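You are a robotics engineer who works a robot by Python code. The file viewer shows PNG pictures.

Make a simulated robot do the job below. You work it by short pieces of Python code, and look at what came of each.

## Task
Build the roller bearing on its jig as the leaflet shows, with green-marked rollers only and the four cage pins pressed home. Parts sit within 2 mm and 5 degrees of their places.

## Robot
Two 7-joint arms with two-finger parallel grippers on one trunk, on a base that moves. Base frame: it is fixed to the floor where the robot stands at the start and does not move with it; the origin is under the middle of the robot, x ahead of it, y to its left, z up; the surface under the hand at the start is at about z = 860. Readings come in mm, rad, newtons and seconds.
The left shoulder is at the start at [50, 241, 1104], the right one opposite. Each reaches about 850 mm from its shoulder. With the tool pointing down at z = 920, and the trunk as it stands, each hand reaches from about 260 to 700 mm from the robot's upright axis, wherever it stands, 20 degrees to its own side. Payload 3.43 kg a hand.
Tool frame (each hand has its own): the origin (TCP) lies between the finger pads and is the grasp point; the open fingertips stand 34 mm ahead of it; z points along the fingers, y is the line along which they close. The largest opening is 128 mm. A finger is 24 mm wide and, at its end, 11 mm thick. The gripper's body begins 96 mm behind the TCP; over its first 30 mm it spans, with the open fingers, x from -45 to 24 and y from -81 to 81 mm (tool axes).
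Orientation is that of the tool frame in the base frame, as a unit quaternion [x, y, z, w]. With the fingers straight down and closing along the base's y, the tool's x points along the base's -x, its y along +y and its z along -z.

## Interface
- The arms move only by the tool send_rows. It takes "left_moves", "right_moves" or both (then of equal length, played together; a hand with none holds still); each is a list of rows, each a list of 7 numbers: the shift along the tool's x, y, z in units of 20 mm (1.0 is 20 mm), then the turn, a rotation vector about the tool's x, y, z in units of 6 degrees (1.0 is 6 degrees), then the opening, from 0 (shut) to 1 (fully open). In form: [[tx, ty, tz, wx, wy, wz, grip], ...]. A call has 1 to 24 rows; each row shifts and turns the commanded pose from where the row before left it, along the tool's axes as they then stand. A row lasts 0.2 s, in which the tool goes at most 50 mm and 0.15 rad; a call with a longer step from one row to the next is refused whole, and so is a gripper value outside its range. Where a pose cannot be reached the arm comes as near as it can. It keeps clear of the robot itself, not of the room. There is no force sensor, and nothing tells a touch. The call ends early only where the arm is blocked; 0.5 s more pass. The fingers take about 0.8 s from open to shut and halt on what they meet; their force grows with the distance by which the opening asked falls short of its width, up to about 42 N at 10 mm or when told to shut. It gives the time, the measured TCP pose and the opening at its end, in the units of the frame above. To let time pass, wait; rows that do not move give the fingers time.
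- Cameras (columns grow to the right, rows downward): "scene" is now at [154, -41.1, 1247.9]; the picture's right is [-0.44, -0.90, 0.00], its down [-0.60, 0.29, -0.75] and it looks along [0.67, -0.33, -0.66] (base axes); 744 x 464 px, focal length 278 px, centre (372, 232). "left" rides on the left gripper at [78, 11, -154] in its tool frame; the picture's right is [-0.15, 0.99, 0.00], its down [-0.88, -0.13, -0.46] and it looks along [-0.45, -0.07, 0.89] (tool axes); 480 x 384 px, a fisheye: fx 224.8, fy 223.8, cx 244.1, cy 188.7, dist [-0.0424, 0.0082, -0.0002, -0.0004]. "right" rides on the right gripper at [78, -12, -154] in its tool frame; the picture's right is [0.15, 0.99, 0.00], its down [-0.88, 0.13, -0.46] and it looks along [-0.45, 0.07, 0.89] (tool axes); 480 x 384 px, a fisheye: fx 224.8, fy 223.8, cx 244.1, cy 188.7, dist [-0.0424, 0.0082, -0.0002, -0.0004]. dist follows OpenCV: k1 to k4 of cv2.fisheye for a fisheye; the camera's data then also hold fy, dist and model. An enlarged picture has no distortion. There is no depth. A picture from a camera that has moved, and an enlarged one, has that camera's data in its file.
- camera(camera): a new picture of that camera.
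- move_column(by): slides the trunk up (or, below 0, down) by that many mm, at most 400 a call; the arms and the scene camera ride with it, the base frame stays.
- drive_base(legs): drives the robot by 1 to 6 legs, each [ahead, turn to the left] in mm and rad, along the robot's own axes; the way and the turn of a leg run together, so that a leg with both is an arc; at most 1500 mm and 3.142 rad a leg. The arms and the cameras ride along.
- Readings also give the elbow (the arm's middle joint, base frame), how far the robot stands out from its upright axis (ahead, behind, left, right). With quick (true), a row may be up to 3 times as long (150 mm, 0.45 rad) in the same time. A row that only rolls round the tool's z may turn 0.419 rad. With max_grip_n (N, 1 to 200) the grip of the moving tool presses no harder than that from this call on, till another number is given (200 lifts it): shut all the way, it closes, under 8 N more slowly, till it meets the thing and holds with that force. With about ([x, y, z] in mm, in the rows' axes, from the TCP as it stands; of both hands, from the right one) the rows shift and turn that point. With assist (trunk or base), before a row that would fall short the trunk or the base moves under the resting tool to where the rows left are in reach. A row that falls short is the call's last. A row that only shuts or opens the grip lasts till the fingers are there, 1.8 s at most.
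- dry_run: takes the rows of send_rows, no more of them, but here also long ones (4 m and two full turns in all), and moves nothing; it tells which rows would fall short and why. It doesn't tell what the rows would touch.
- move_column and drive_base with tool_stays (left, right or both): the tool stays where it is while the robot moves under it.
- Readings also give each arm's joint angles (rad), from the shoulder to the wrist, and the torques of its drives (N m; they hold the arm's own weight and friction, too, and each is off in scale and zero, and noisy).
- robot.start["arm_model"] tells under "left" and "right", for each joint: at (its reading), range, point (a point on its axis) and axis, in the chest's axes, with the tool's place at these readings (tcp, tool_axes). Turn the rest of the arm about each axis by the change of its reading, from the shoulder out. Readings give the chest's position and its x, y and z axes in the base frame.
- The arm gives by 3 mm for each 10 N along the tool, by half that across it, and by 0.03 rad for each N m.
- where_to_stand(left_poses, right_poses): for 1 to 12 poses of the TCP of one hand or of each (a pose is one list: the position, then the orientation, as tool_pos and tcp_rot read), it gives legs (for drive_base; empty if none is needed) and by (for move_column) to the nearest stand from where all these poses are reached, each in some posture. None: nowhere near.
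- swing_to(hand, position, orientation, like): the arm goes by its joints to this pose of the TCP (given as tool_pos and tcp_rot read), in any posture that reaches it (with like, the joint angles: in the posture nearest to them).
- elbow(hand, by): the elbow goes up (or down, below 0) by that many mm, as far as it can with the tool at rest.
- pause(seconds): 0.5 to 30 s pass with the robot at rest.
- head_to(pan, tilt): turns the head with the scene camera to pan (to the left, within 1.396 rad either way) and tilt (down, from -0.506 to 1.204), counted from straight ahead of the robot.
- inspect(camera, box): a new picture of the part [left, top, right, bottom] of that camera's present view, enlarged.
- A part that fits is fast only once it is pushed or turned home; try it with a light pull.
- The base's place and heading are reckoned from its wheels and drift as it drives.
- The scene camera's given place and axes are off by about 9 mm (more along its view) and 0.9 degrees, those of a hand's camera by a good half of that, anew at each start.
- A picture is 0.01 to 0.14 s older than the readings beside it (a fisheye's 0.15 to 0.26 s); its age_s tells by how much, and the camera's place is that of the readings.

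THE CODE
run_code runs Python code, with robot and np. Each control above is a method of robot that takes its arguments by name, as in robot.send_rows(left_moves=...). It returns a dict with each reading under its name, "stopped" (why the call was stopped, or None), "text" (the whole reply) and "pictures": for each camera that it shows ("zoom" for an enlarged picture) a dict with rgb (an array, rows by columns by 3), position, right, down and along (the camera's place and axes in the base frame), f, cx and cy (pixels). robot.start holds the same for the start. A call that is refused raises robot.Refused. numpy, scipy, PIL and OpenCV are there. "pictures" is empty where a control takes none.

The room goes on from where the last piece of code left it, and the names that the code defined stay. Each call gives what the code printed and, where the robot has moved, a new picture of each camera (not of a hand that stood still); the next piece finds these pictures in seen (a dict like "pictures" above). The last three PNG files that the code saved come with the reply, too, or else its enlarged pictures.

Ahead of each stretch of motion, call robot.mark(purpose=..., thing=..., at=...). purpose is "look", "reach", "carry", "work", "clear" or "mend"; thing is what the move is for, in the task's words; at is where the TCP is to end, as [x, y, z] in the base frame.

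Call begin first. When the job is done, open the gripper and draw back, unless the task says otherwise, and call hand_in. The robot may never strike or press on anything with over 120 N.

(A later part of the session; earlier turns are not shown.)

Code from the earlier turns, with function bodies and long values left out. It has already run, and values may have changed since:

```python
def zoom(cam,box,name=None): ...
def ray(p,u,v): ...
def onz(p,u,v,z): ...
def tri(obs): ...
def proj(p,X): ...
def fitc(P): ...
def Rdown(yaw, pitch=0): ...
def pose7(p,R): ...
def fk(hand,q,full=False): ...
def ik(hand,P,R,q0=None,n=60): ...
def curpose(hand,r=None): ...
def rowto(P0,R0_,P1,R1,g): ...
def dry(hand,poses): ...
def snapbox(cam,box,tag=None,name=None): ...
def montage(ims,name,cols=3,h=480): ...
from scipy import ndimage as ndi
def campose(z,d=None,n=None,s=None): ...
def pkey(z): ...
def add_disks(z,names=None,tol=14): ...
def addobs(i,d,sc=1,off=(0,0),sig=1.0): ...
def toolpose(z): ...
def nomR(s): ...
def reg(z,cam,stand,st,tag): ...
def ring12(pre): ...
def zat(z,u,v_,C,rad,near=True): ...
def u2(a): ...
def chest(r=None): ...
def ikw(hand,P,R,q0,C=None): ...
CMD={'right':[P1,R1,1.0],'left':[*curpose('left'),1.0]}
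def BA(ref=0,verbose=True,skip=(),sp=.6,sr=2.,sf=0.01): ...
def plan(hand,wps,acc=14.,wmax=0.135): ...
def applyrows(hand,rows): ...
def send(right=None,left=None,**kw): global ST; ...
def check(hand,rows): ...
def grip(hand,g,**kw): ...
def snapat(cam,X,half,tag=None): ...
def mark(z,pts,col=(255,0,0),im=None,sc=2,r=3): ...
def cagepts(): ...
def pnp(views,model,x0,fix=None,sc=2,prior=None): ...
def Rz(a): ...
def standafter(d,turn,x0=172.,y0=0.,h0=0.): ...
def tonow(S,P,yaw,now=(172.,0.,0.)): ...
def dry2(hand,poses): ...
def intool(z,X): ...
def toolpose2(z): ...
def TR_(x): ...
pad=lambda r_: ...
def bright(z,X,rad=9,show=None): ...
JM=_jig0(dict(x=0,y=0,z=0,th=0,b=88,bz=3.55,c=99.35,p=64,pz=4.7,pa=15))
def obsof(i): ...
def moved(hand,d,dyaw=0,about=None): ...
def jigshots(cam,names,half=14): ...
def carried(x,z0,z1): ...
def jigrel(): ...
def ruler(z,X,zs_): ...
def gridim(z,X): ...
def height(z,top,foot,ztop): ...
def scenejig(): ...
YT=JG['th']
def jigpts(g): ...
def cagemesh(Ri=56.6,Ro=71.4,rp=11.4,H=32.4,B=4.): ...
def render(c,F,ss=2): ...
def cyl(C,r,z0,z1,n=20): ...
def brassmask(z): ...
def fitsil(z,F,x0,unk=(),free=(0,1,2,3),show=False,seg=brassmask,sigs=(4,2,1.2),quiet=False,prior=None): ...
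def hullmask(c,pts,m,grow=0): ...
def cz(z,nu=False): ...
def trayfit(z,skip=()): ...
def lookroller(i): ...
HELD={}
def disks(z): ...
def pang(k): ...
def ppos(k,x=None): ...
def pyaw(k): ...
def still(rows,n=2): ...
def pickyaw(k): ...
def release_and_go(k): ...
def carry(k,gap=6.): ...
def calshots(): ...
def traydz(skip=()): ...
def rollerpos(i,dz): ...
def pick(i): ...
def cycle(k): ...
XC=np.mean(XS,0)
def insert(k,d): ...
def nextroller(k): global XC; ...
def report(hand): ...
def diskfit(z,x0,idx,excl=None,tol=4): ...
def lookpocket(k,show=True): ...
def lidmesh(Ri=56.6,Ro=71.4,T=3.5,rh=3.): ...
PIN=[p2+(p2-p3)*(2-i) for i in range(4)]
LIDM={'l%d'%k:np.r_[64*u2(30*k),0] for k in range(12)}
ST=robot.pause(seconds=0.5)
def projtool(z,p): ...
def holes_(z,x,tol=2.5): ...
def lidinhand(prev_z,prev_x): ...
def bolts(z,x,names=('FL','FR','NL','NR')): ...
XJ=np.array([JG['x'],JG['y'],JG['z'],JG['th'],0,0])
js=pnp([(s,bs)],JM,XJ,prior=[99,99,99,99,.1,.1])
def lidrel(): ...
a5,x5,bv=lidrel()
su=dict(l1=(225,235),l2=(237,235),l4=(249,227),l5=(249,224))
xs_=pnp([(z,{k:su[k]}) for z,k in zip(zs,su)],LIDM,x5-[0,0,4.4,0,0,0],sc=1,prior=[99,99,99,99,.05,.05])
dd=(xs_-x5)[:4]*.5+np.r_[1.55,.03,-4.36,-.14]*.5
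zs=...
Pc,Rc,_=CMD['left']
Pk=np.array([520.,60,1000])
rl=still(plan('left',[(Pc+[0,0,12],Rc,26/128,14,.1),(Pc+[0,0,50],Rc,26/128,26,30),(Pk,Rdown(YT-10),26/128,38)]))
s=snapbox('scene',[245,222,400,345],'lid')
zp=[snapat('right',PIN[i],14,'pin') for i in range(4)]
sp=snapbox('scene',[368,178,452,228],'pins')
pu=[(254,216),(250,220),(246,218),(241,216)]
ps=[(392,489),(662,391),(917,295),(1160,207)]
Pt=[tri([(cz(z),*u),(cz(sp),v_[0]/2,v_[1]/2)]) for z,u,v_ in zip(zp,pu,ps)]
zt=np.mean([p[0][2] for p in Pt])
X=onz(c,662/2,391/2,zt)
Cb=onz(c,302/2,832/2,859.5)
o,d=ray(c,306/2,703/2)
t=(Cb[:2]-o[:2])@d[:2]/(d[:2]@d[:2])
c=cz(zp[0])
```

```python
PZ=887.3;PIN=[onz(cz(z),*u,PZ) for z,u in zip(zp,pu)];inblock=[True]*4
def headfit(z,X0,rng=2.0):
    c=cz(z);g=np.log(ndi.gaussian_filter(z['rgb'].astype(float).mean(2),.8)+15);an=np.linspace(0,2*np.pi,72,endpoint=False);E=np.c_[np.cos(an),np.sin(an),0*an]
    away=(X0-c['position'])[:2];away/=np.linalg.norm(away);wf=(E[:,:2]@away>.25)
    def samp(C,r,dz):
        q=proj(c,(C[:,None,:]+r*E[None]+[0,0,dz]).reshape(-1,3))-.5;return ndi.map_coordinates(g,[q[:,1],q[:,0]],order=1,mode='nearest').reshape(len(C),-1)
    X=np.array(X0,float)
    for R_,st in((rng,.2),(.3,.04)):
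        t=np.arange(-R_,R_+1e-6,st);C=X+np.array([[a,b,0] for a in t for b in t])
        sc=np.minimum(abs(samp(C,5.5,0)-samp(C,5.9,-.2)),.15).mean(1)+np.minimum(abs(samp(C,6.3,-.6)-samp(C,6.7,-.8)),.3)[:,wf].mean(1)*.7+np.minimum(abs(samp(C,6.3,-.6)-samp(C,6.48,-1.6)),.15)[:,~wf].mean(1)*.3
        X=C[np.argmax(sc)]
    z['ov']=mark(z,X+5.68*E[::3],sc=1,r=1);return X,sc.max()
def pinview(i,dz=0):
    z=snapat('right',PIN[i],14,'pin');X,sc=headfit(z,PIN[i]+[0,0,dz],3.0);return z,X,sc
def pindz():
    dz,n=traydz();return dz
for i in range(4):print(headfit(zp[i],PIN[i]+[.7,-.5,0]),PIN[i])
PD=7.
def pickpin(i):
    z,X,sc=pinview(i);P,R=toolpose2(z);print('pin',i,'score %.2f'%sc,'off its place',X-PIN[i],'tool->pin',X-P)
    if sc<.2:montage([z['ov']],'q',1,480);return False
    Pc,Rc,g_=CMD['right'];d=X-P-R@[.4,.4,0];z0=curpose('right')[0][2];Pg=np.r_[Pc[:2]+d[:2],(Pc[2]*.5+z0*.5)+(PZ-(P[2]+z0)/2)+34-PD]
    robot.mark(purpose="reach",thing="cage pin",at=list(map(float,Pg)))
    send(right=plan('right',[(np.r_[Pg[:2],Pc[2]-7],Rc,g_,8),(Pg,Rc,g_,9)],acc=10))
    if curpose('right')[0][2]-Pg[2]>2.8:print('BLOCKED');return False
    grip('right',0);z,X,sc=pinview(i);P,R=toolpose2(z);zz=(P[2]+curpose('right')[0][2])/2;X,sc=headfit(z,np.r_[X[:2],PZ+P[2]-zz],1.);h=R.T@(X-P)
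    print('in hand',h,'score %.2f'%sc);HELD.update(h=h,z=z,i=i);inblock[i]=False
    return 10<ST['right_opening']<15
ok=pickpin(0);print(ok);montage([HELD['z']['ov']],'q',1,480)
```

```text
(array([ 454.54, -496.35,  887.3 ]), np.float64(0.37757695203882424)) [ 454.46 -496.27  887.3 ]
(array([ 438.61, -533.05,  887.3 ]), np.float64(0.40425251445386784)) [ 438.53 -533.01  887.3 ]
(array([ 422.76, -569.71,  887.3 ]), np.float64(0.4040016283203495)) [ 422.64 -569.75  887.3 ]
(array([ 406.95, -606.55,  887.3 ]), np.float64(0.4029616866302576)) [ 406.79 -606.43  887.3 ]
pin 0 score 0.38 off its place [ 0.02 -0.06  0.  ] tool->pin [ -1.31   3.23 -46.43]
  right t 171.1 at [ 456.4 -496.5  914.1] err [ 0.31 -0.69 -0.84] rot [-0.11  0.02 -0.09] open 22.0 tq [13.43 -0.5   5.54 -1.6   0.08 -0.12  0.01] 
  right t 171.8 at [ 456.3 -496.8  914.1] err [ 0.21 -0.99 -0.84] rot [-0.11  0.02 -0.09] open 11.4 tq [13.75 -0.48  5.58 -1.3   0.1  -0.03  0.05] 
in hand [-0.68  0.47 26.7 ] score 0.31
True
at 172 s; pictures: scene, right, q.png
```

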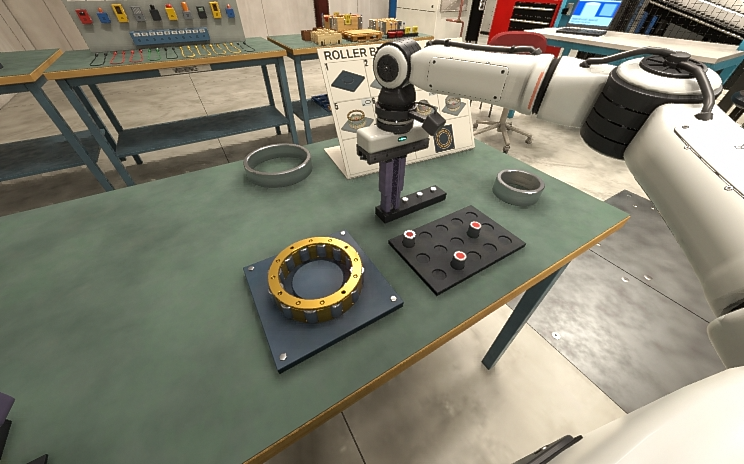

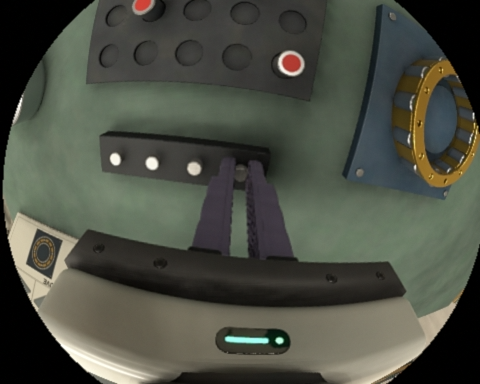

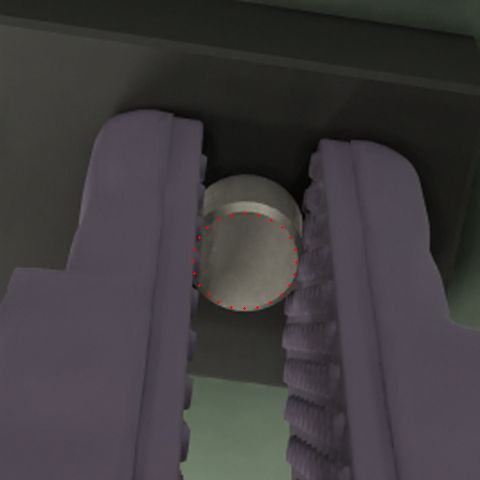

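```python
XL=np.r_[XC[:2],910.2,-8.0,0,0];pinned=[];PL=26.
def hpos(k,x=None):
    x=XL if x is None else x;return x[:3]+TR_(x)@LIDM[k]
def carrypin(k,above):
    Pc,Rc,g_=CMD['right'];Pt=hpos(k)+[0,0,above]-Rc@HELD['h'];zt=XL[2]+PL+16+HELD['h'][2]
    robot.mark(purpose="carry",thing="cage pin",at=list(map(float,Pt-[0,0,above-10])))
    return send(right=still(plan('right',[(Pc+[0,0,22],Rc,0,12,.1),(np.r_[Pc[:2],zt],Rc,0,26,22),(np.r_[Pt[:2],zt],Rc,0,34,10),(Pt,Rc,0,9)])))
def lookhole(k):
    h=HELD['h'];Pc,Rc,_=CMD['right'];z1=snapat('right',Pc+Rc@h,14,'held');P,R=toolpose2(z1);Xh=P+R@h;X,sc=headfit(z1,Xh,1.5)
    z=snapat('right',XL[:3],78,'lid');d={n:u for n,u in holes_(z,XL,3.5).items() if n not in pinned};x=XL
    if len(d)>=4:
        x=pnp([(z,d)],LIDM,XL,prior=[9,9,2,.5,.2,.2]);d={n:u for n,u in holes_(z,x,1).items() if n not in pinned};x=pnp([(z,d)],LIDM,XL,prior=[9,9,2,.5,.2,.2])
    dd=hpos(k,x)-X;print(k,len(d),'holes; in hand shift',R.T@(X-Xh),'score %.2f'%sc,'head top->hole',dd)
    z['ov']=mark(z,[hpos(n,x) for n in LIDM],sc=1,r=1);return z,z1,dd,X,x,len(d)
carrypin('l9',34);z,z1,dd,X,x,n=lookhole('l9')
s=snapat('scene',X-[0,0,20],22,'pin');c=cz(s)
montage([z['ov'],z1['ov']],'q',2,480);montage([mark(s,[X-[0,0,l] for l in range(0,36,2)],r=2)],'q2',1,928)
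```

```text
right t 174.5 at [ 434.1 -328.   969.3] err [ 0.96 -1.08 -1.6 ] rot [-0.   -0.   -0.09] open 11.4 tq [12.12  0.24  6.04 -2.07  0.02 -0.06  0.02] 
pnp [ 442.54 -263.31  911.59   -7.99    0.01   -0.04] rms 0.24 sd [0.1  0.1  0.28 0.07 0.11 0.11]
pnp [ 442.53 -263.3   911.59   -7.99    0.01   -0.04] rms 0.24 sd [0.1  0.1  0.27 0.07 0.11 0.11]
l9 10 holes; in hand shift [0.19 0.05 0.  ] score 0.26 head top->hole [  0.27   1.5  -31.63]
at 175 s; pictures: scene, right, q.png, q2.png
```

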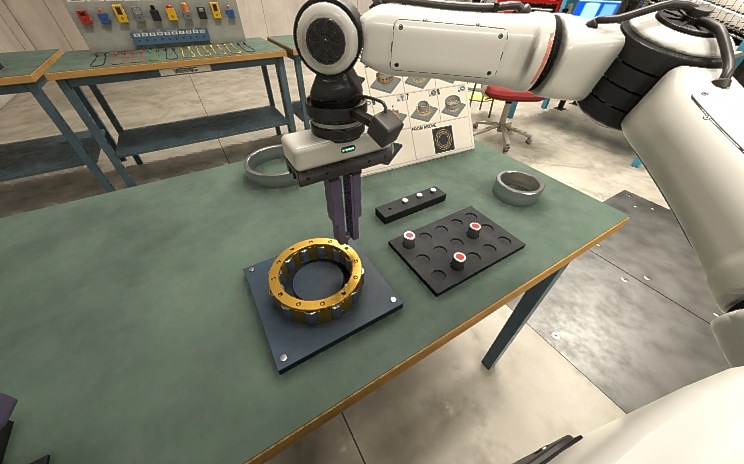

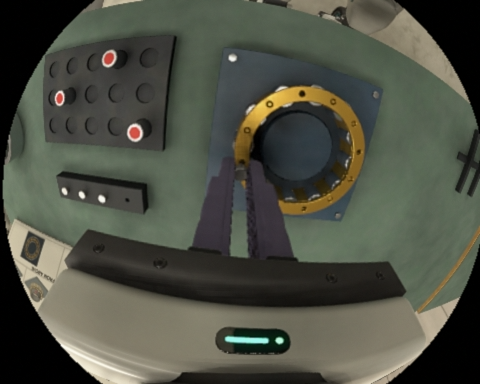

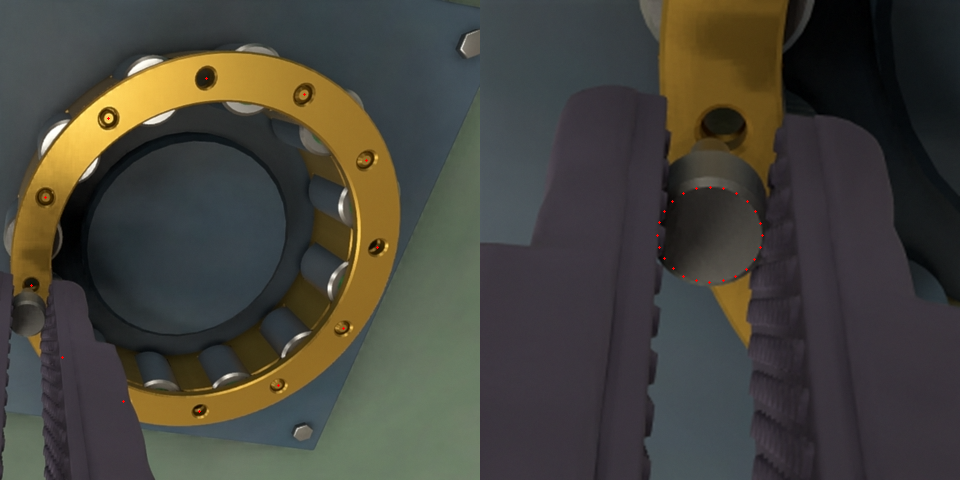

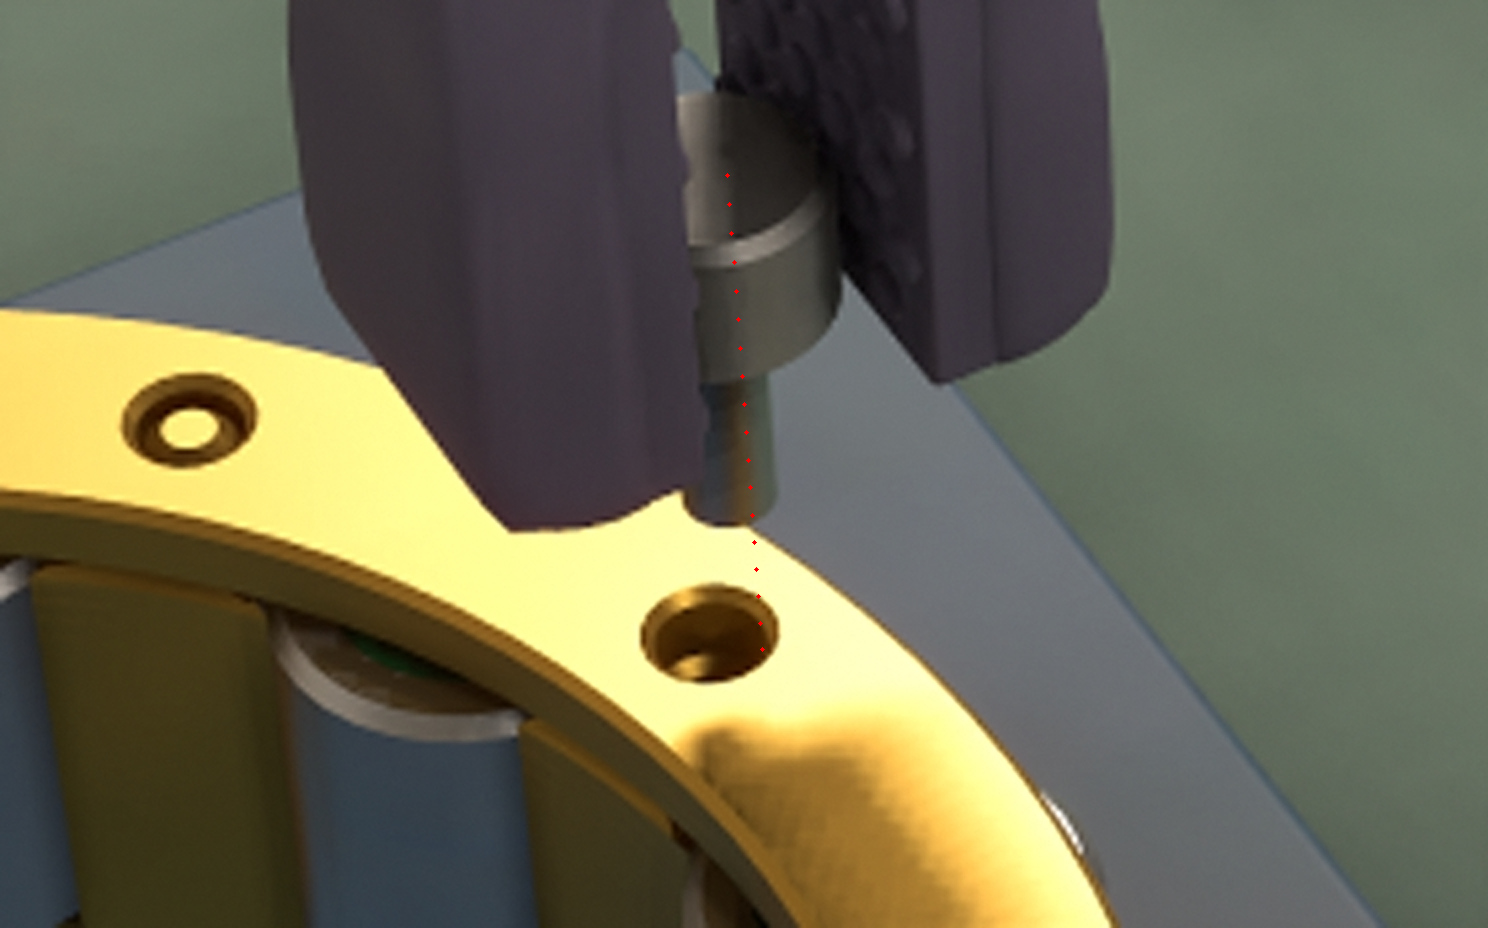

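```python
PL=24.;HH=9.6
def lowerpin(k,dd):
    Pc,Rc,_=CMD['right'];P1=Pc+[dd[0],dd[1],dd[2]+HH];free=-dd[2]-PL
    robot.mark(purpose="carry",thing="cage pin",at=list(map(float,P1)))
    send(right=still(plan('right',[(np.r_[P1[:2],Pc[2]-max(free-3,.5)],Rc,0,3),(P1,Rc,0,4.5)],acc=5)))
def pinstate(k,name='q'):
    z,z1,dd,X,x,n=lookhole(k);s=snapat('scene',hpos(k)+[0,0,6],16,'pin');l=snapat('left',hpos(k)+[0,0,6],22,'pin');montage([z1['ov'],s,l],name,3,464);return dd
tq0=np.array(ST['right_joint torques'])
lowerpin('l9',dd+[.13,0,0]);dd=pinstate('l9')
```

```text
right t 176.2 at [ 435.1 -325.4  951.1] err [1.56 0.02 2.23] rot [-0.02 -0.11 -0.2 ] open 11.4 tq [ 9.05 -0.81  3.92 -1.24  0.07  0.14  0.08] 
pnp [ 443.05 -262.36  911.88   -7.91    0.02   -0.09] rms 0.28 sd [0.11 0.11 0.28 0.07 0.11 0.12]
pnp [ 443.04 -262.37  911.89   -7.91    0.02   -0.09] rms 0.28 sd [0.11 0.11 0.28 0.07 0.11 0.12]
l9 9 holes; in hand shift [ 0.19  0.05 -0.  ] score 0.26 head top->hole [ -0.35  -0.04 -13.34]
at 176 s; pictures: scene, right, q.png
```

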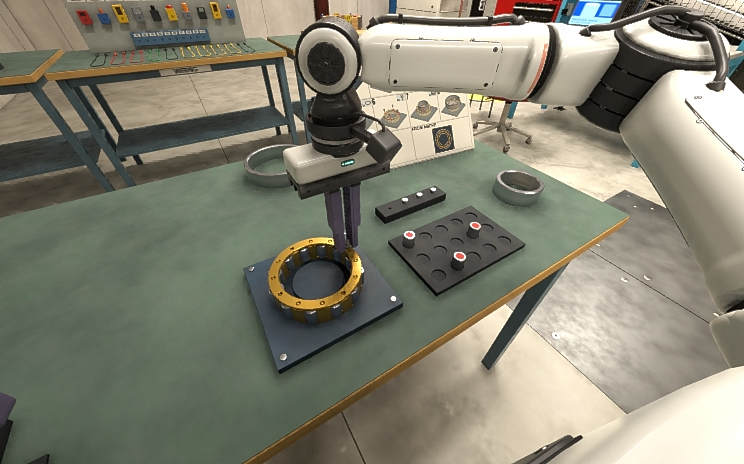

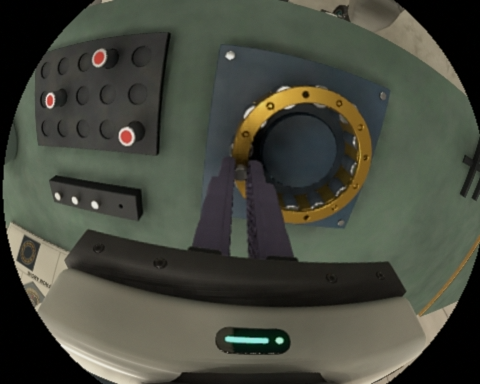

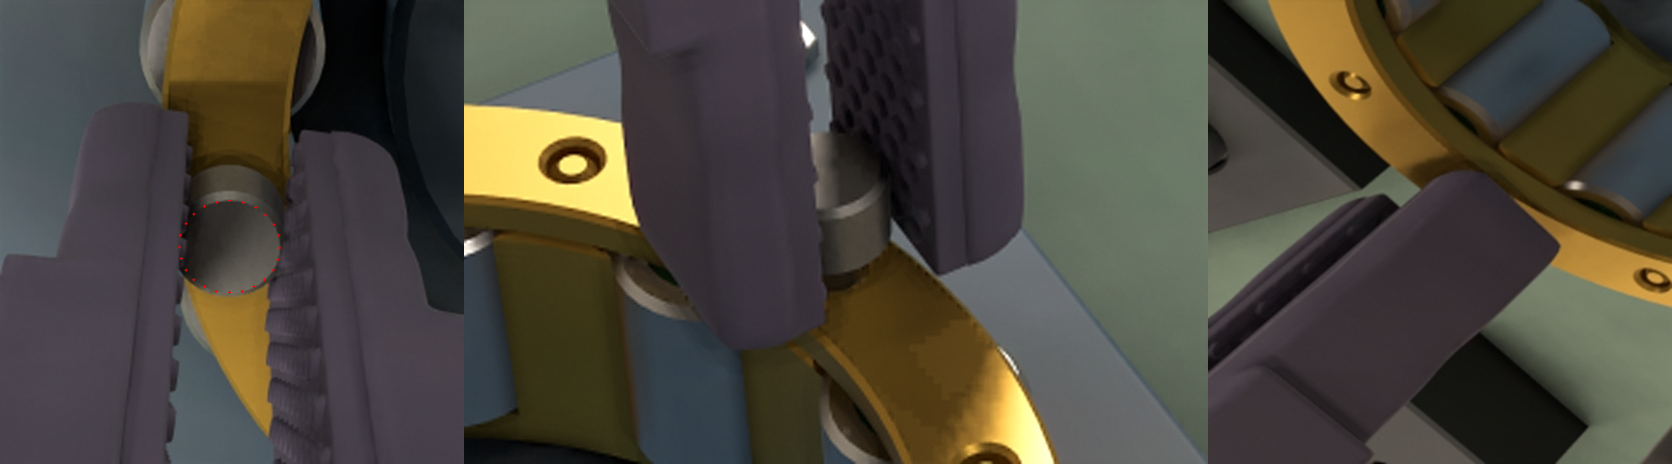

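```python
def press(depth,v=4):
    Pc,Rc,g_=CMD['right'];P1=Pc-[0,0,depth];robot.mark(purpose="work",thing="cage pin",at=[float(P1[0]),float(P1[1]),float(XL[2]+HH+HELD['h'][2])])
    send(right=still(plan('right',[(P1,Rc,g_,v)],acc=6)))
    q=np.array(ST['right_joint angles']);p,R,pts,axs=fk('right',q,True);Jv=np.cross(axs,p-pts)/1000;F=np.linalg.lstsq(Jv,-(np.array(ST['right_joint torques'])-tq0),rcond=None)[0];print('force est',F)
press(12);dd=pinstate('l9')
```

```text
right t 177.5 at [ 434.  -325.9  946.7] err [ 0.46 -0.48  9.83] rot [-0.16 -0.2  -0.2 ] open 11.4 tq [ 4.21 -1.55  0.71 -0.06  0.08  0.69  0.11] 
force est [-0.1  -3.39 19.31]
pnp [ 443.38 -262.3   911.35   -7.91    0.02   -0.09] rms 0.3 sd [0.11 0.11 0.28 0.07 0.11 0.12]
pnp [ 443.36 -262.3   911.41   -7.91    0.02   -0.08] rms 0.29 sd [0.11 0.11 0.28 0.07 0.11 0.12]
l9 9 holes; in hand shift [ 0.16  0.06 -0.  ] score 0.25 head top->hole [-0.42 -0.07 -8.19]
at 178 s; pictures: scene, right, q.png
```

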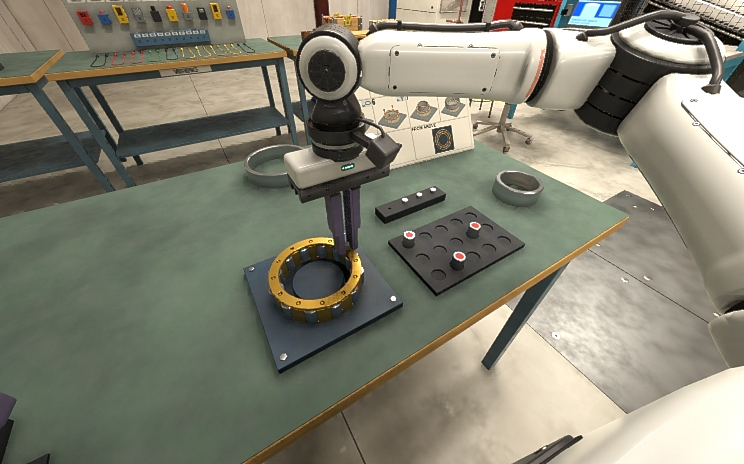

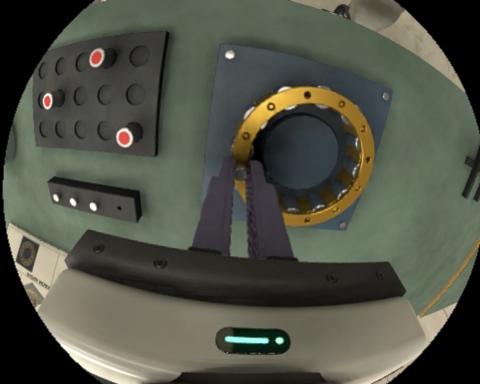

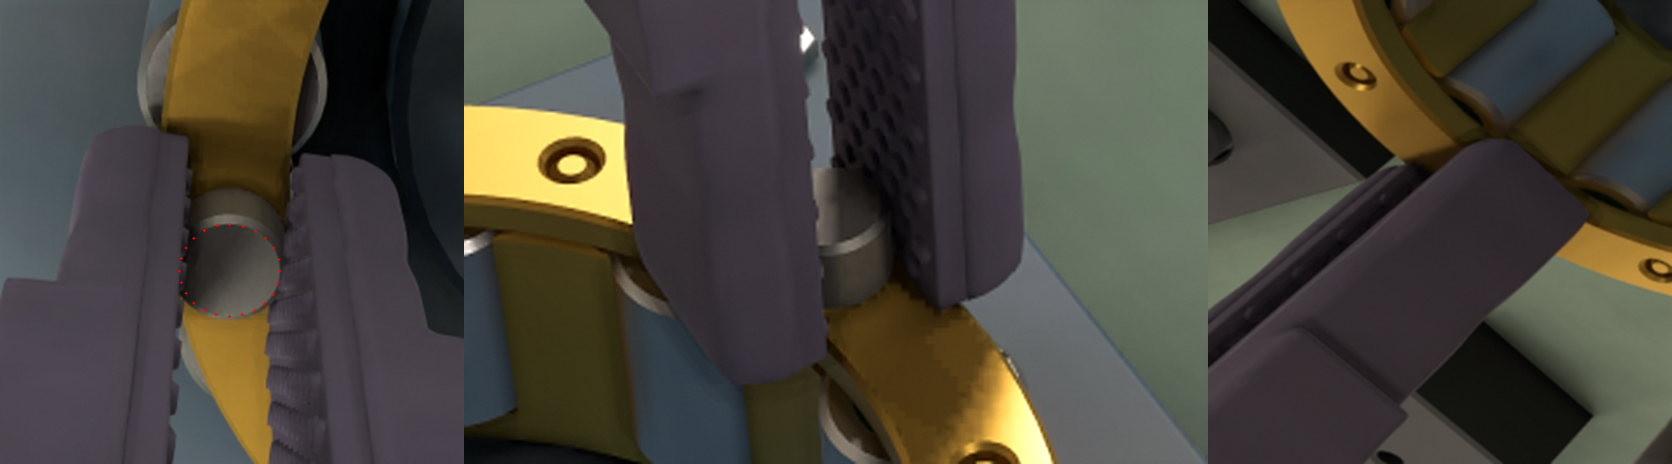

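```python
press(7);dd=pinstate('l9')
```

```text
right t 178.6 at [ 433.8 -325.7  946.6] err [ 0.26 -0.28 16.73] rot [-0.34 -0.52 -0.09] open 11.4 tq [-1.   -2.94 -2.56  1.34  0.5   1.17  0.14] 
force est [ 0.56 -6.12 31.55]
pnp [ 442.11 -263.27  911.47   -7.91    0.02   -0.08] rms 0.27 sd [0.11 0.11 0.27 0.07 0.11 0.12]
pnp [ 442.11 -263.27  911.5    -7.91    0.03   -0.07] rms 0.27 sd [0.11 0.11 0.27 0.07 0.11 0.12]
l9 9 holes; in hand shift [ 0.19  0.05 -0.  ] score 0.25 head top->hole [-0.37 -0.09 -8.16]
at 179 s; pictures: scene, q.png
```

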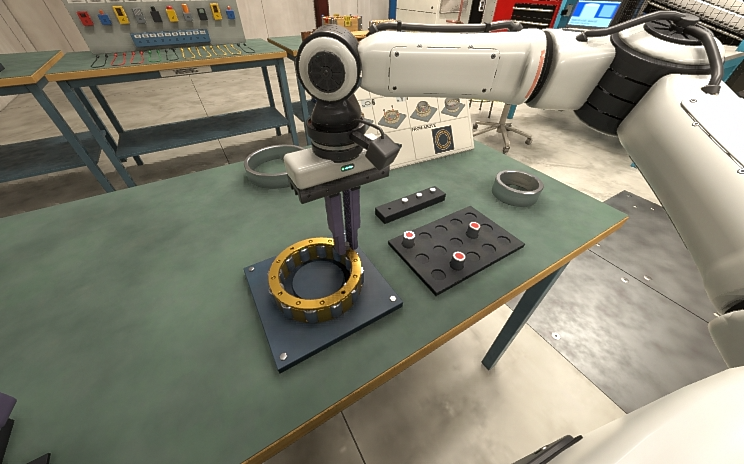

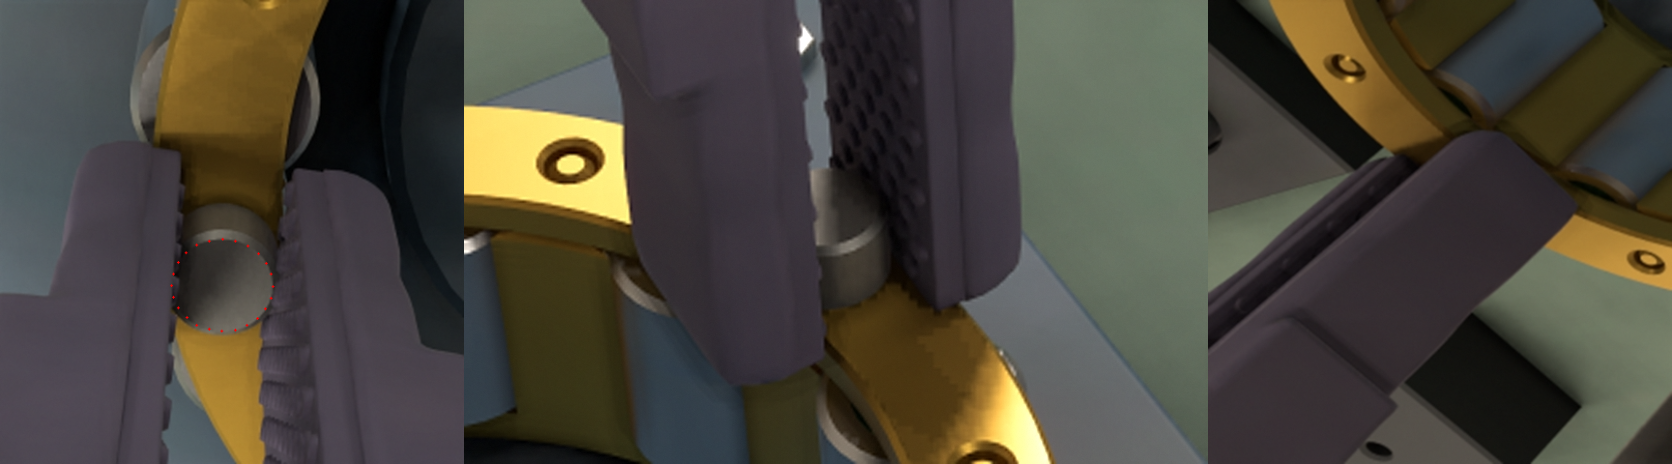

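```python
press(-19.8,v=6);dd=pinstate('l9')
```

```text
right t 180.0 at [ 433.7 -325.9  946.7] err [ 0.16 -0.48 -2.97] rot [-0.11  0.02 -0.09] open 11.4 tq [14.15 -0.01  8.13 -1.7   0.54 -0.19  0.06] 
force est [ 2.49 -0.78 -6.11]
pnp [ 443.46 -261.87  910.78   -8.02    0.01   -0.03] rms 0.2 sd [0.11 0.11 0.27 0.07 0.11 0.11]
pnp [ 443.46 -261.87  910.83   -8.01    0.03   -0.04] rms 0.19 sd [0.11 0.11 0.27 0.07 0.11 0.11]
l9 9 holes; in hand shift [0.19 0.05 0.  ] score 0.24 head top->hole [-0.42  0.01 -8.28]
at 180 s; pictures: scene, q.png
```

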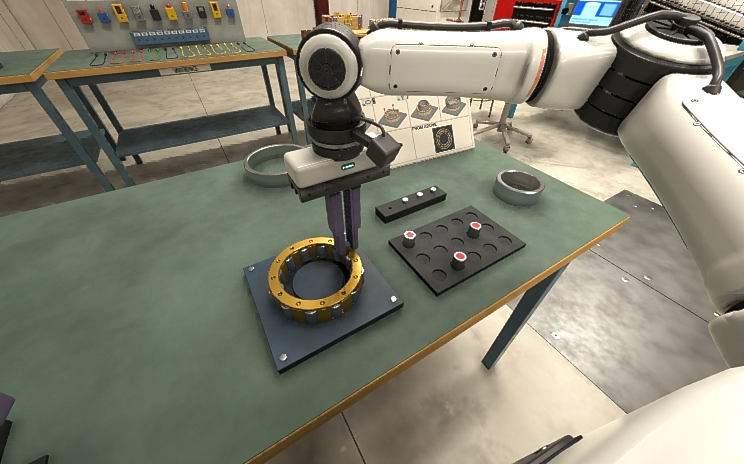

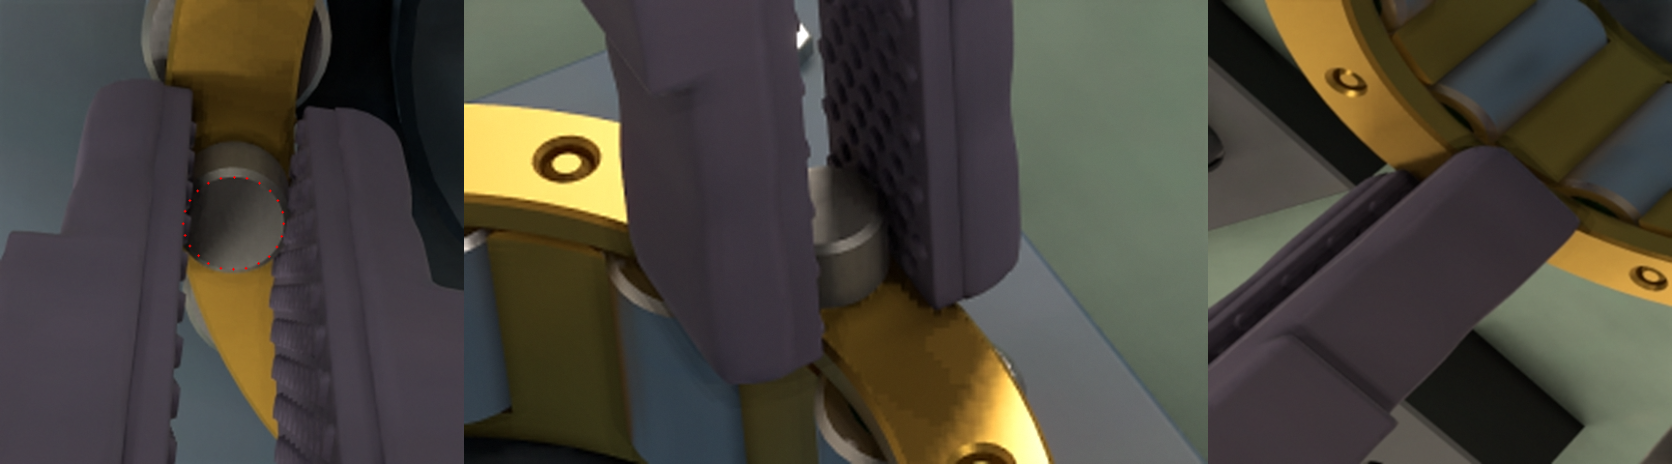

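```python
PD=6.3;PO=22/128;HH=9.0
def release_to_pin(i):
    Pc,Rc,_=CMD['right'];robot.mark(purpose="clear",thing="cage pin",at=list(map(float,Pc+[0,0,20])))
    grip('right',PO);Ph=np.r_[PIN[i][:2],PZ+34+9]+[.6,-.3,0]
    robot.mark(purpose="reach",thing="cage pin",at=list(map(float,Ph)))
    return send(right=still(plan('right',[(Pc+[0,0,6],Rc,PO,14,.1),(np.r_[Pc[:2],968],Rc,PO,24,10),(np.r_[Ph[:2]*.45+Pc[:2]*.55,966],Rc,PO,36,40),(Ph+[0,0,16],Rc,PO,34,12),(Ph,Rc,PO,12)])))
pinned.append('l9');release_to_pin(1)
s=snapat('scene',hpos('l9')+[0,0,4],16,'pin');l=snapat('left',hpos('l9')+[0,0,4],16,'pin');r_=snapat('right',hpos('l9')+[0,0,4],16,'pin');montage([s,l,r_],'q',3,500)
```

```text
right t 180.7 at [ 435.  -324.3  950.2] err [1.46 1.12 0.53] rot [-0.   -0.   -0.09] open 22.3 tq [12.11 -0.78  5.9  -2.08  0.13 -0.15  0.01] 
  right t 183.2 at [ 437.8 -533.   929.6] err [-1.33  0.31 -0.7 ] rot [-0.   -0.   -0.09] open 22.3 tq [13.43 -0.41  5.53 -0.91 -0.06  0.01  0.09]
at 183 s; pictures: scene, right, q.png
```

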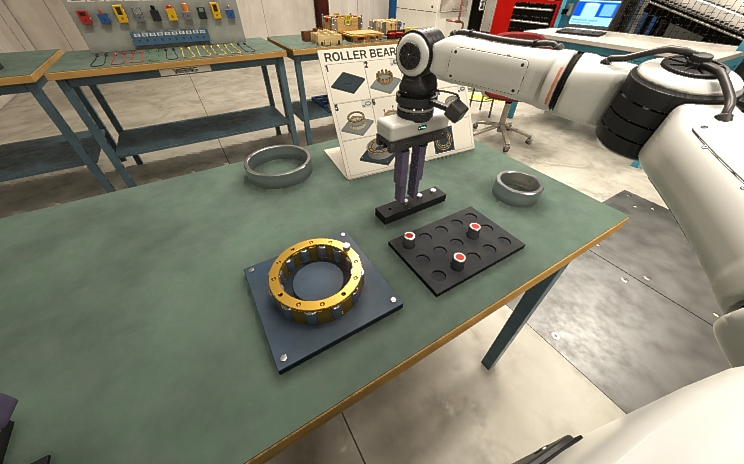

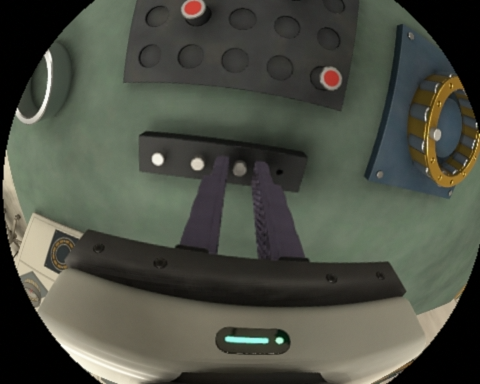

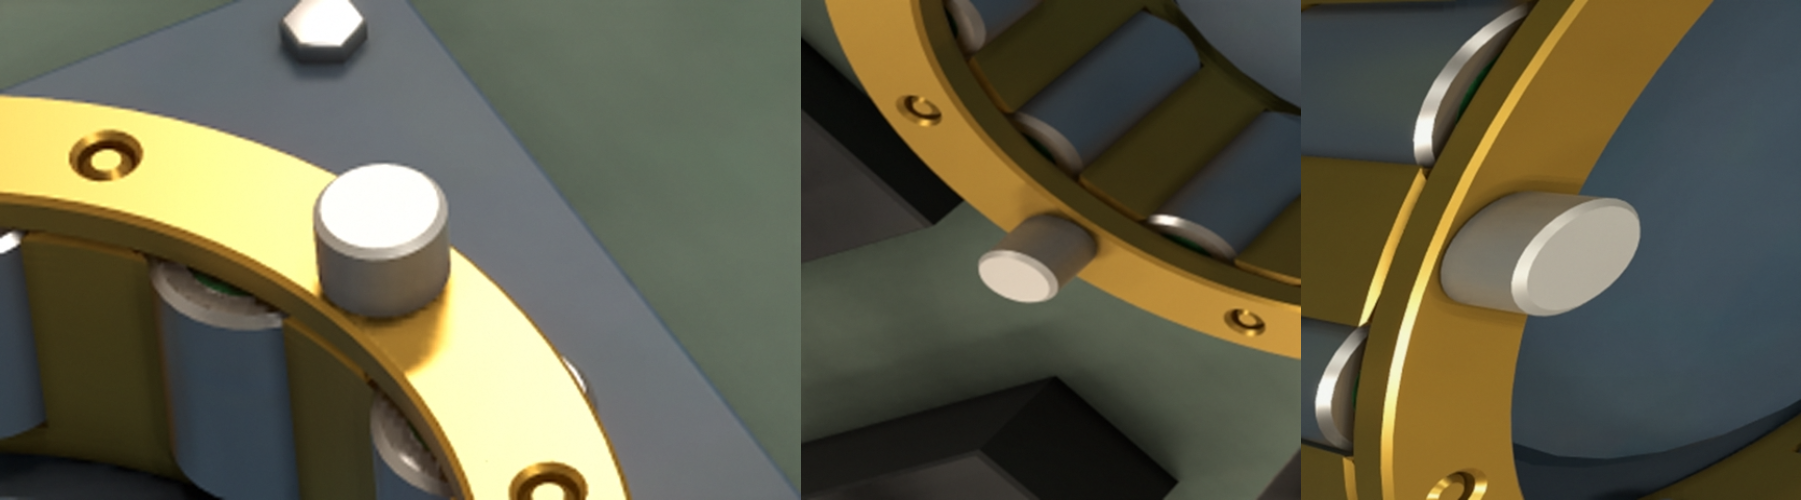

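```python
def dopin(i,k):
    global tq0
    if not pickpin(i):return False
    carrypin(k,31.5);tq0=np.array(ST['right_joint torques']);z,z1,dd,X,x,n=lookhole(k)
    if n<5 or np.linalg.norm(dd[:2])>3 or not -34<dd[2]<-26:print('CHECK');montage([z['ov'],z1['ov']],'q',2,480);return False
    Pc,Rc,_=CMD['right'];z0=curpose('right')[0][2];P1=Pc+[dd[0]+.15,dd[1],dd[2]+12];free=-dd[2]-23
    robot.mark(purpose="carry",thing="cage pin",at=list(map(float,P1)))
    send(right=plan('right',[(np.r_[P1[:2],Pc[2]-max(free-3,.5)],Rc,0,3),(P1,Rc,0,5)],acc=5))
    left_=-dd[2]-(z0-curpose('right')[0][2]);print('head top over lid',round(left_,1))
    if left_>15.5:print('NOT IN THE HOLE');return False
    press(19,v=5);d2=pinstate(k);return -d2[2]<9.3
def ease():
    Pc=CMD['right'][0];up=curpose('right')[0][2]-Pc[2]+1.0;P1=Pc+[0,0,up]
    robot.mark(purpose="clear",thing="cage pin",at=list(map(float,P1)));return send(right=plan('right',[(P1,CMD['right'][1],0,8)],acc=10))
ok=dopin(1,'l0');print(ok)
```

```text
pin 1 score 0.38 off its place [ 0.82 -0.78  0.  ] tool->pin [  1.72  -0.77 -41.01]
  right t 184.1 at [ 441.4 -534.2  915.4] err [ 0.34  0.41 -0.59] rot [-0.11  0.02 -0.09] open 22.3 tq [13.18 -0.91  5.65 -0.84  0.01  0.    0.09] 
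  right t 184.9 at [ 441.7 -534.1  914.8] err [ 0.64  0.51 -1.19] rot [-0.   -0.   -0.09] open 11.4 tq [13.71 -0.59  5.5  -1.38  0.04 -0.08  0.06] 
in hand [-0.05  0.4  27.37] score 0.32
  right t 188.2 at [ 507.2 -272.7  968.3] err [ 1.17 -0.06 -0.77] rot [-0.   -0.   -0.09] open 11.4 tq [13.36  1.51  5.77 -1.77  0.05 -0.1   0.01] 
pnp [ 442.88 -262.79  912.05   -8.18   -0.01   -0.  ] rms 0.25 sd [0.07 0.08 0.24 0.06 0.12 0.12]
pnp [ 442.88 -262.8   912.04   -8.18   -0.     -0.  ] rms 0.25 sd [0.07 0.08 0.24 0.06 0.12 0.12]
l0 10 holes; in hand shift [ 0.11  0.04 -0.  ] score 0.25 head top->hole [ -0.84   0.88 -28.86]
  right t 189.5 at [ 507.2 -271.4  953.6] err [1.86 0.36 1.39] rot [-0.05 -0.22  0.04] open 11.4 tq [10.87  1.42  4.14 -1.24 -0.12 -0.33  0.1 ] 
head top over lid 14.2
  right t 190.9 at [ 506.7 -272.   947.6] err [ 1.36 -0.24 14.39] rot [-0.2  -0.43 -0.2 ] open 11.4 tq [ 1.98 -1.06 -1.13  0.15  0.05  0.74  0.07] 
force est [-1.36 -3.83 25.64]
pnp [ 443.1  -262.99  911.47   -8.27   -0.03    0.  ] rms 0.3 sd [0.07 0.08 0.24 0.07 0.12 0.12]
pnp [ 443.13 -263.03  911.55   -8.29   -0.01   -0.01] rms 0.2 sd [0.07 0.08 0.24 0.07 0.12 0.12]
l0 9 holes; in hand shift [-0.04  0.02  0.  ] score 0.25 head top->hole [-0.21  0.07 -8.57]
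True
at 191 s; pictures: scene, right, q.png
```

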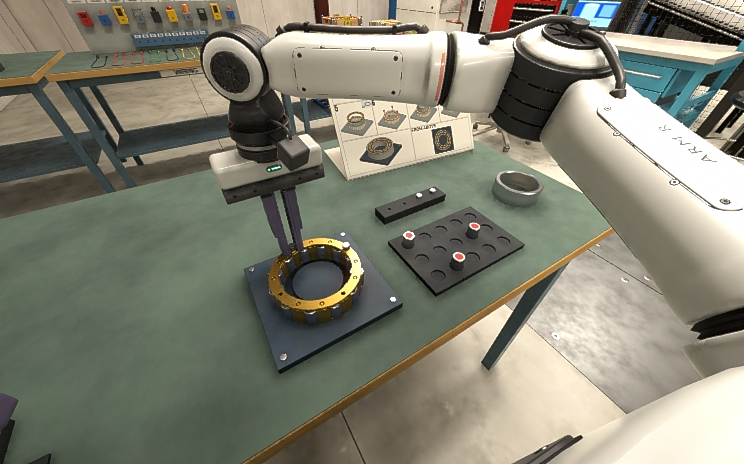

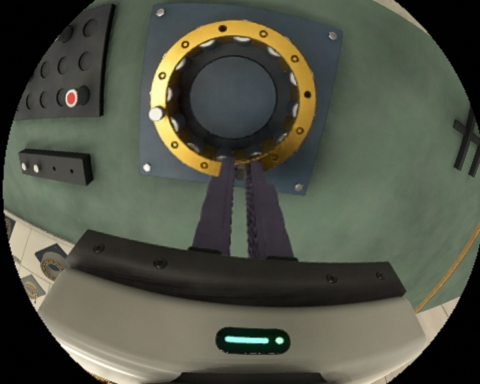

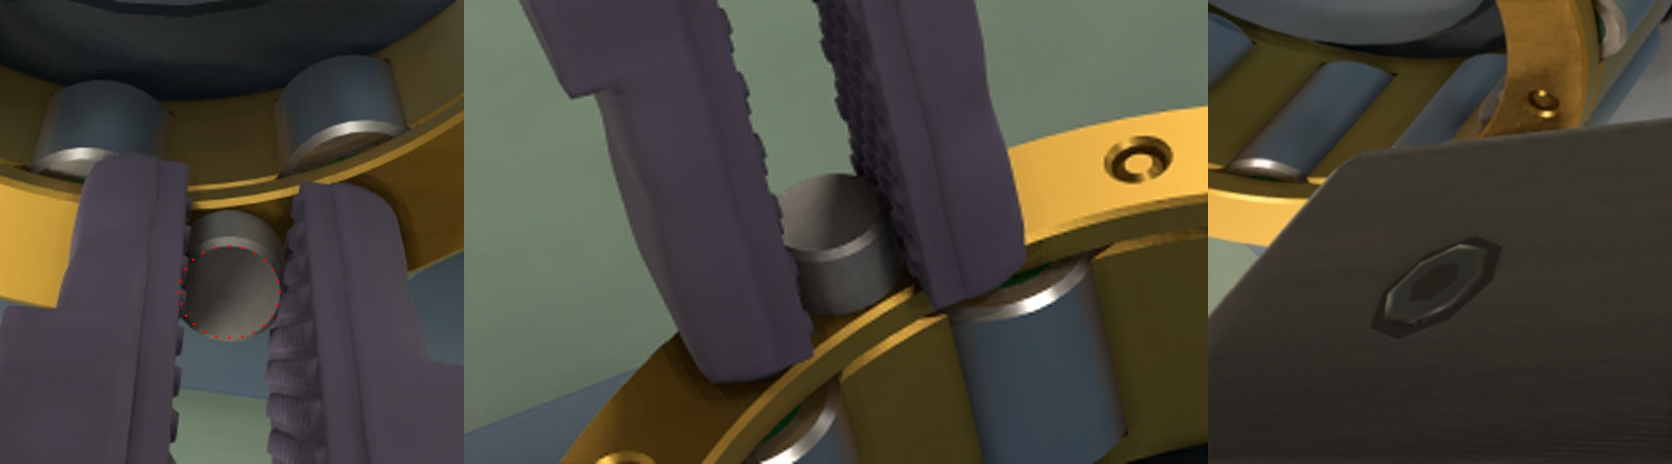

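```python
def ease():
    Pc=CMD['right'][0];z0=curpose('right')[0][2];P1=Pc+[0,0,z0-Pc[2]+3.0]
    robot.mark(purpose="work",thing="cage pin",at=list(map(float,np.r_[P1[:2],z0])));send(right=plan('right',[(P1,CMD['right'][1],0,7)],acc=8))
    rise=curpose('right')[0][2]-z0;print('rise under the pull',round(rise,1));return rise<1.5
ok=ease()
if ok:
    pinned.append('l0');release_to_pin(2);ok=dopin(2,'l3')
print(ok)
```

```text
right t 191.9 at [ 507.1 -272.1  947.6] err [ 1.76 -0.34 -3.  ] rot [-0.   -0.   -0.09] open 11.4 tq [14.01  0.76  6.65 -2.32  0.03 -0.27 -0.02] 
rise under the pull 0.0
  right t 192.9 at [ 506.1 -272.4  947.8] err [ 0.76 -0.64 -2.8 ] rot [-0.   -0.   -0.09] open 22.5 tq [13.27  0.31  5.84 -1.82  0.03 -0.08  0.05] 
  right t 196.0 at [ 420.7 -567.8  929.4] err [-2.54  2.25 -0.9 ] rot [-0.   -0.   -0.09] open 22.5 tq [13.01 -1.87  5.38 -1.25 -0.03 -0.01  0.08] 
pin 2 score 0.37 off its place [ 2.66 -1.5   0.  ] tool->pin [  3.81  -2.42 -41.66]
  right t 197.0 at [ 426.3 -570.4  916.1] err [-0.96  2.6   0.43] rot [-0.   -0.   -0.09] open 22.5 tq [12.79 -1.59  5.4  -1.3  -0.03  0.03  0.11] 
  right t 197.8 at [ 426.6 -570.3  915.9] err [-0.66  2.7   0.23] rot [-0.   -0.   -0.09] open 11.4 tq [13.51 -0.8   5.35 -1.37  0.04 -0.08  0.06] 
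in hand [ 1.98  0.57 28.01] score 0.32
  right t 201.7 at [ 455.9 -199.1  968.5] err [ 2.54  2.21 -1.21] rot [-0.   -0.   -0.09] open 11.4 tq [11.45  0.72  5.91 -2.4   0.06 -0.05  0.02] 
pnp [ 443.52 -262.18  911.12   -8.2    -0.03   -0.04] rms 0.25 sd [0.08 0.13 0.28 0.07 0.11 0.11]
pnp [ 443.52 -262.17  911.13   -8.2    -0.03   -0.04] rms 0.26 sd [0.08 0.13 0.28 0.07 0.11 0.11]
l3 9 holes; in hand shift [ 0.18 -0.08 -0.  ] score 0.33 head top->hole [ -1.68  -0.03 -28.9 ]
  right t 203.0 at [ 453.4 -200.4  954. ] err [1.57 0.94 1.19] rot [-0.07 -0.34 -0.09] open 11.4 tq [ 9.82  1.34  4.62 -1.48  0.39 -0.38  0.02] 
head top over lid 14.4
  right t 204.5 at [ 454.7 -200.3  946.9] err [ 2.87  1.04 13.09] rot [ 0.11 -0.61 -0.09] open 11.4 tq [ 2.05 -1.39 -2.2   0.54  0.16  0.    0.08] 
force est [ 1.42 -0.03 25.38]
pnp [ 443.91 -262.44  911.24   -8.2    -0.03   -0.01] rms 0.2 sd [0.09 0.14 0.27 0.07 0.11 0.11]
pnp [ 443.91 -262.43  911.26   -8.2    -0.03   -0.01] rms 0.22 sd [0.09 0.15 0.27 0.08 0.11 0.11]
l3 8 holes; in hand shift [-0.25  0.02  0.  ] score 0.23 head top->hole [-0.7   0.07 -7.14]
True
at 205 s; pictures: scene, right, q.png
```

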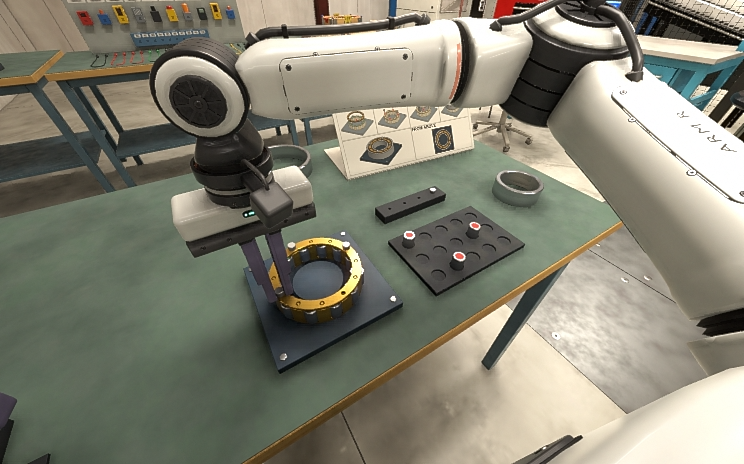

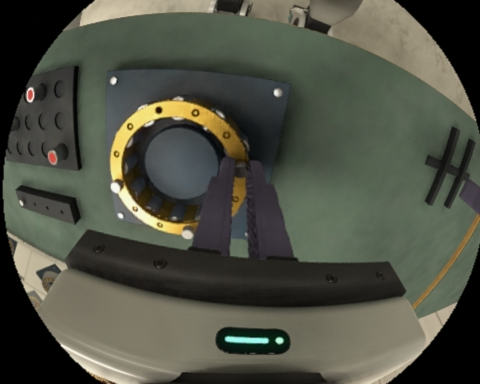

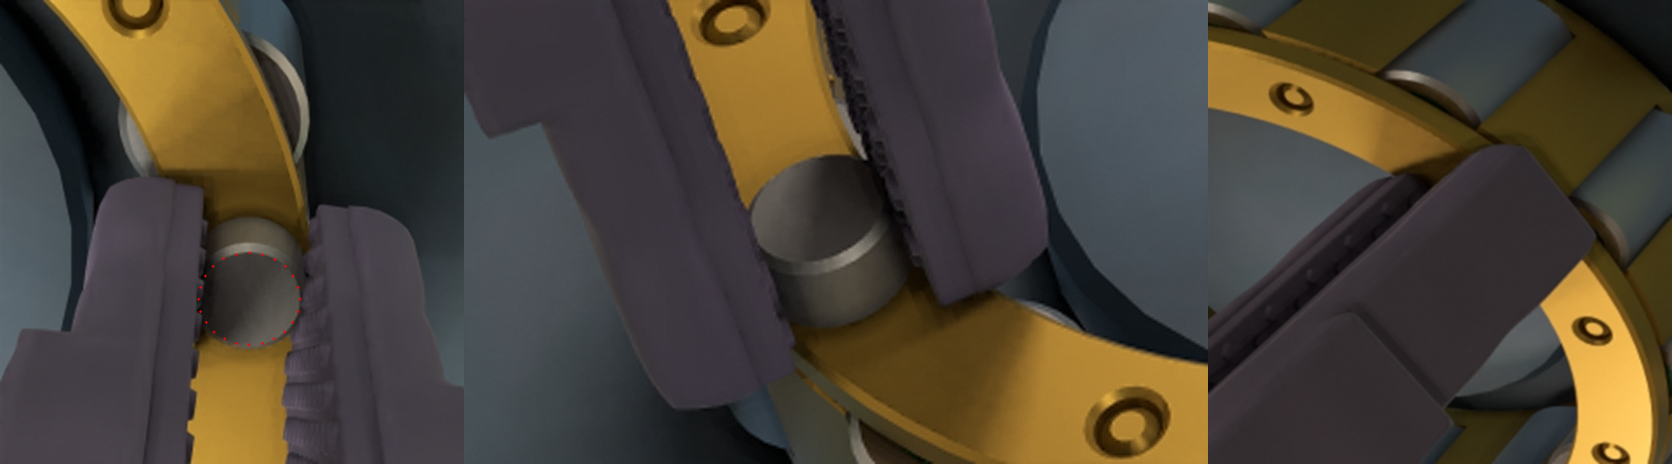

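```python
s=snapat('scene',PIN[3],16,'pin');Xs,sc=headfit(s,PIN[3]+[2,-1,0],4);X0,_=headfit(sp,PIN[3],3);print(Xs-X0,sc);PIN[3]=PIN[3]+(Xs-X0)
ok=ease()
if ok:
    pinned.append('l3');release_to_pin(3);ok=dopin(3,'l6')
print(ok)
```

```text
[0.08 0.04 0.  ] 0.3270744901324329
  right t 205.4 at [ 454.2 -200.5  947.1] err [ 2.37  0.84 -2.8 ] rot [ 0.29 -0.29 -0.09] open 11.4 tq [12.52  2.71  6.25 -1.81  0.21 -1.18  0.06] 
rise under the pull 0.2
  right t 206.1 at [ 452.2 -201.4  948.6] err [ 0.37 -0.06 -1.3 ] rot [ 0.02  0.11 -0.2 ] open 22.6 tq [12.28  0.63  5.9  -2.24  0.14 -0.16  0.  ] 
  right t 209.8 at [ 408.9 -606.9  929.1] err [ 1.43 -0.21 -1.2 ] rot [-0.09  0.14 -0.2 ] open 22.6 tq [13.65 -0.96  4.91 -0.88 -0.04 -0.02  0.11] 
pin 3 score 0.38 off its place [ 2.7  -0.02  0.  ] tool->pin [  1.15  -0.11 -41.37]
  right t 210.7 at [ 409.3 -607.5  914.8] err [ 0.47 -0.18 -1.02] rot [-0.09  0.14 -0.2 ] open 22.6 tq [13.27 -0.55  5.19 -0.88  0.03 -0.02  0.09] 
  right t 211.5 at [ 409.2 -607.5  914.8] err [ 0.37 -0.18 -1.02] rot [-0.09  0.14 -0.2 ] open 11.4 tq [13.45 -1.11  5.1  -1.11  0.04 -0.1   0.05] 
in hand [ 0.62  0.51 27.37] score 0.31
  right t 215.2 at [ 381.6 -254.8  967.9] err [ 1.75  0.39 -1.17] rot [-0.07  0.25 -0.2 ] open 11.4 tq [10.52  0.59  5.75 -2.16  0.   -0.05  0.02] 
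pnp [ 441.68 -263.21  911.45   -7.85    0.01   -0.06] rms 0.3 sd [0.2  0.1  0.36 0.1  0.11 0.12]
pnp [ 441.73 -263.22  911.45   -7.89    0.01   -0.04] rms 0.25 sd [0.22 0.12 0.38 0.11 0.12 0.12]
l6 4 holes; in hand shift [ 0.08 -0.12  0.  ] score 0.23 head top->hole [ -1.13  -0.12 -29.44]
CHECK
False
at 215 s; pictures: scene, right, q.png
```

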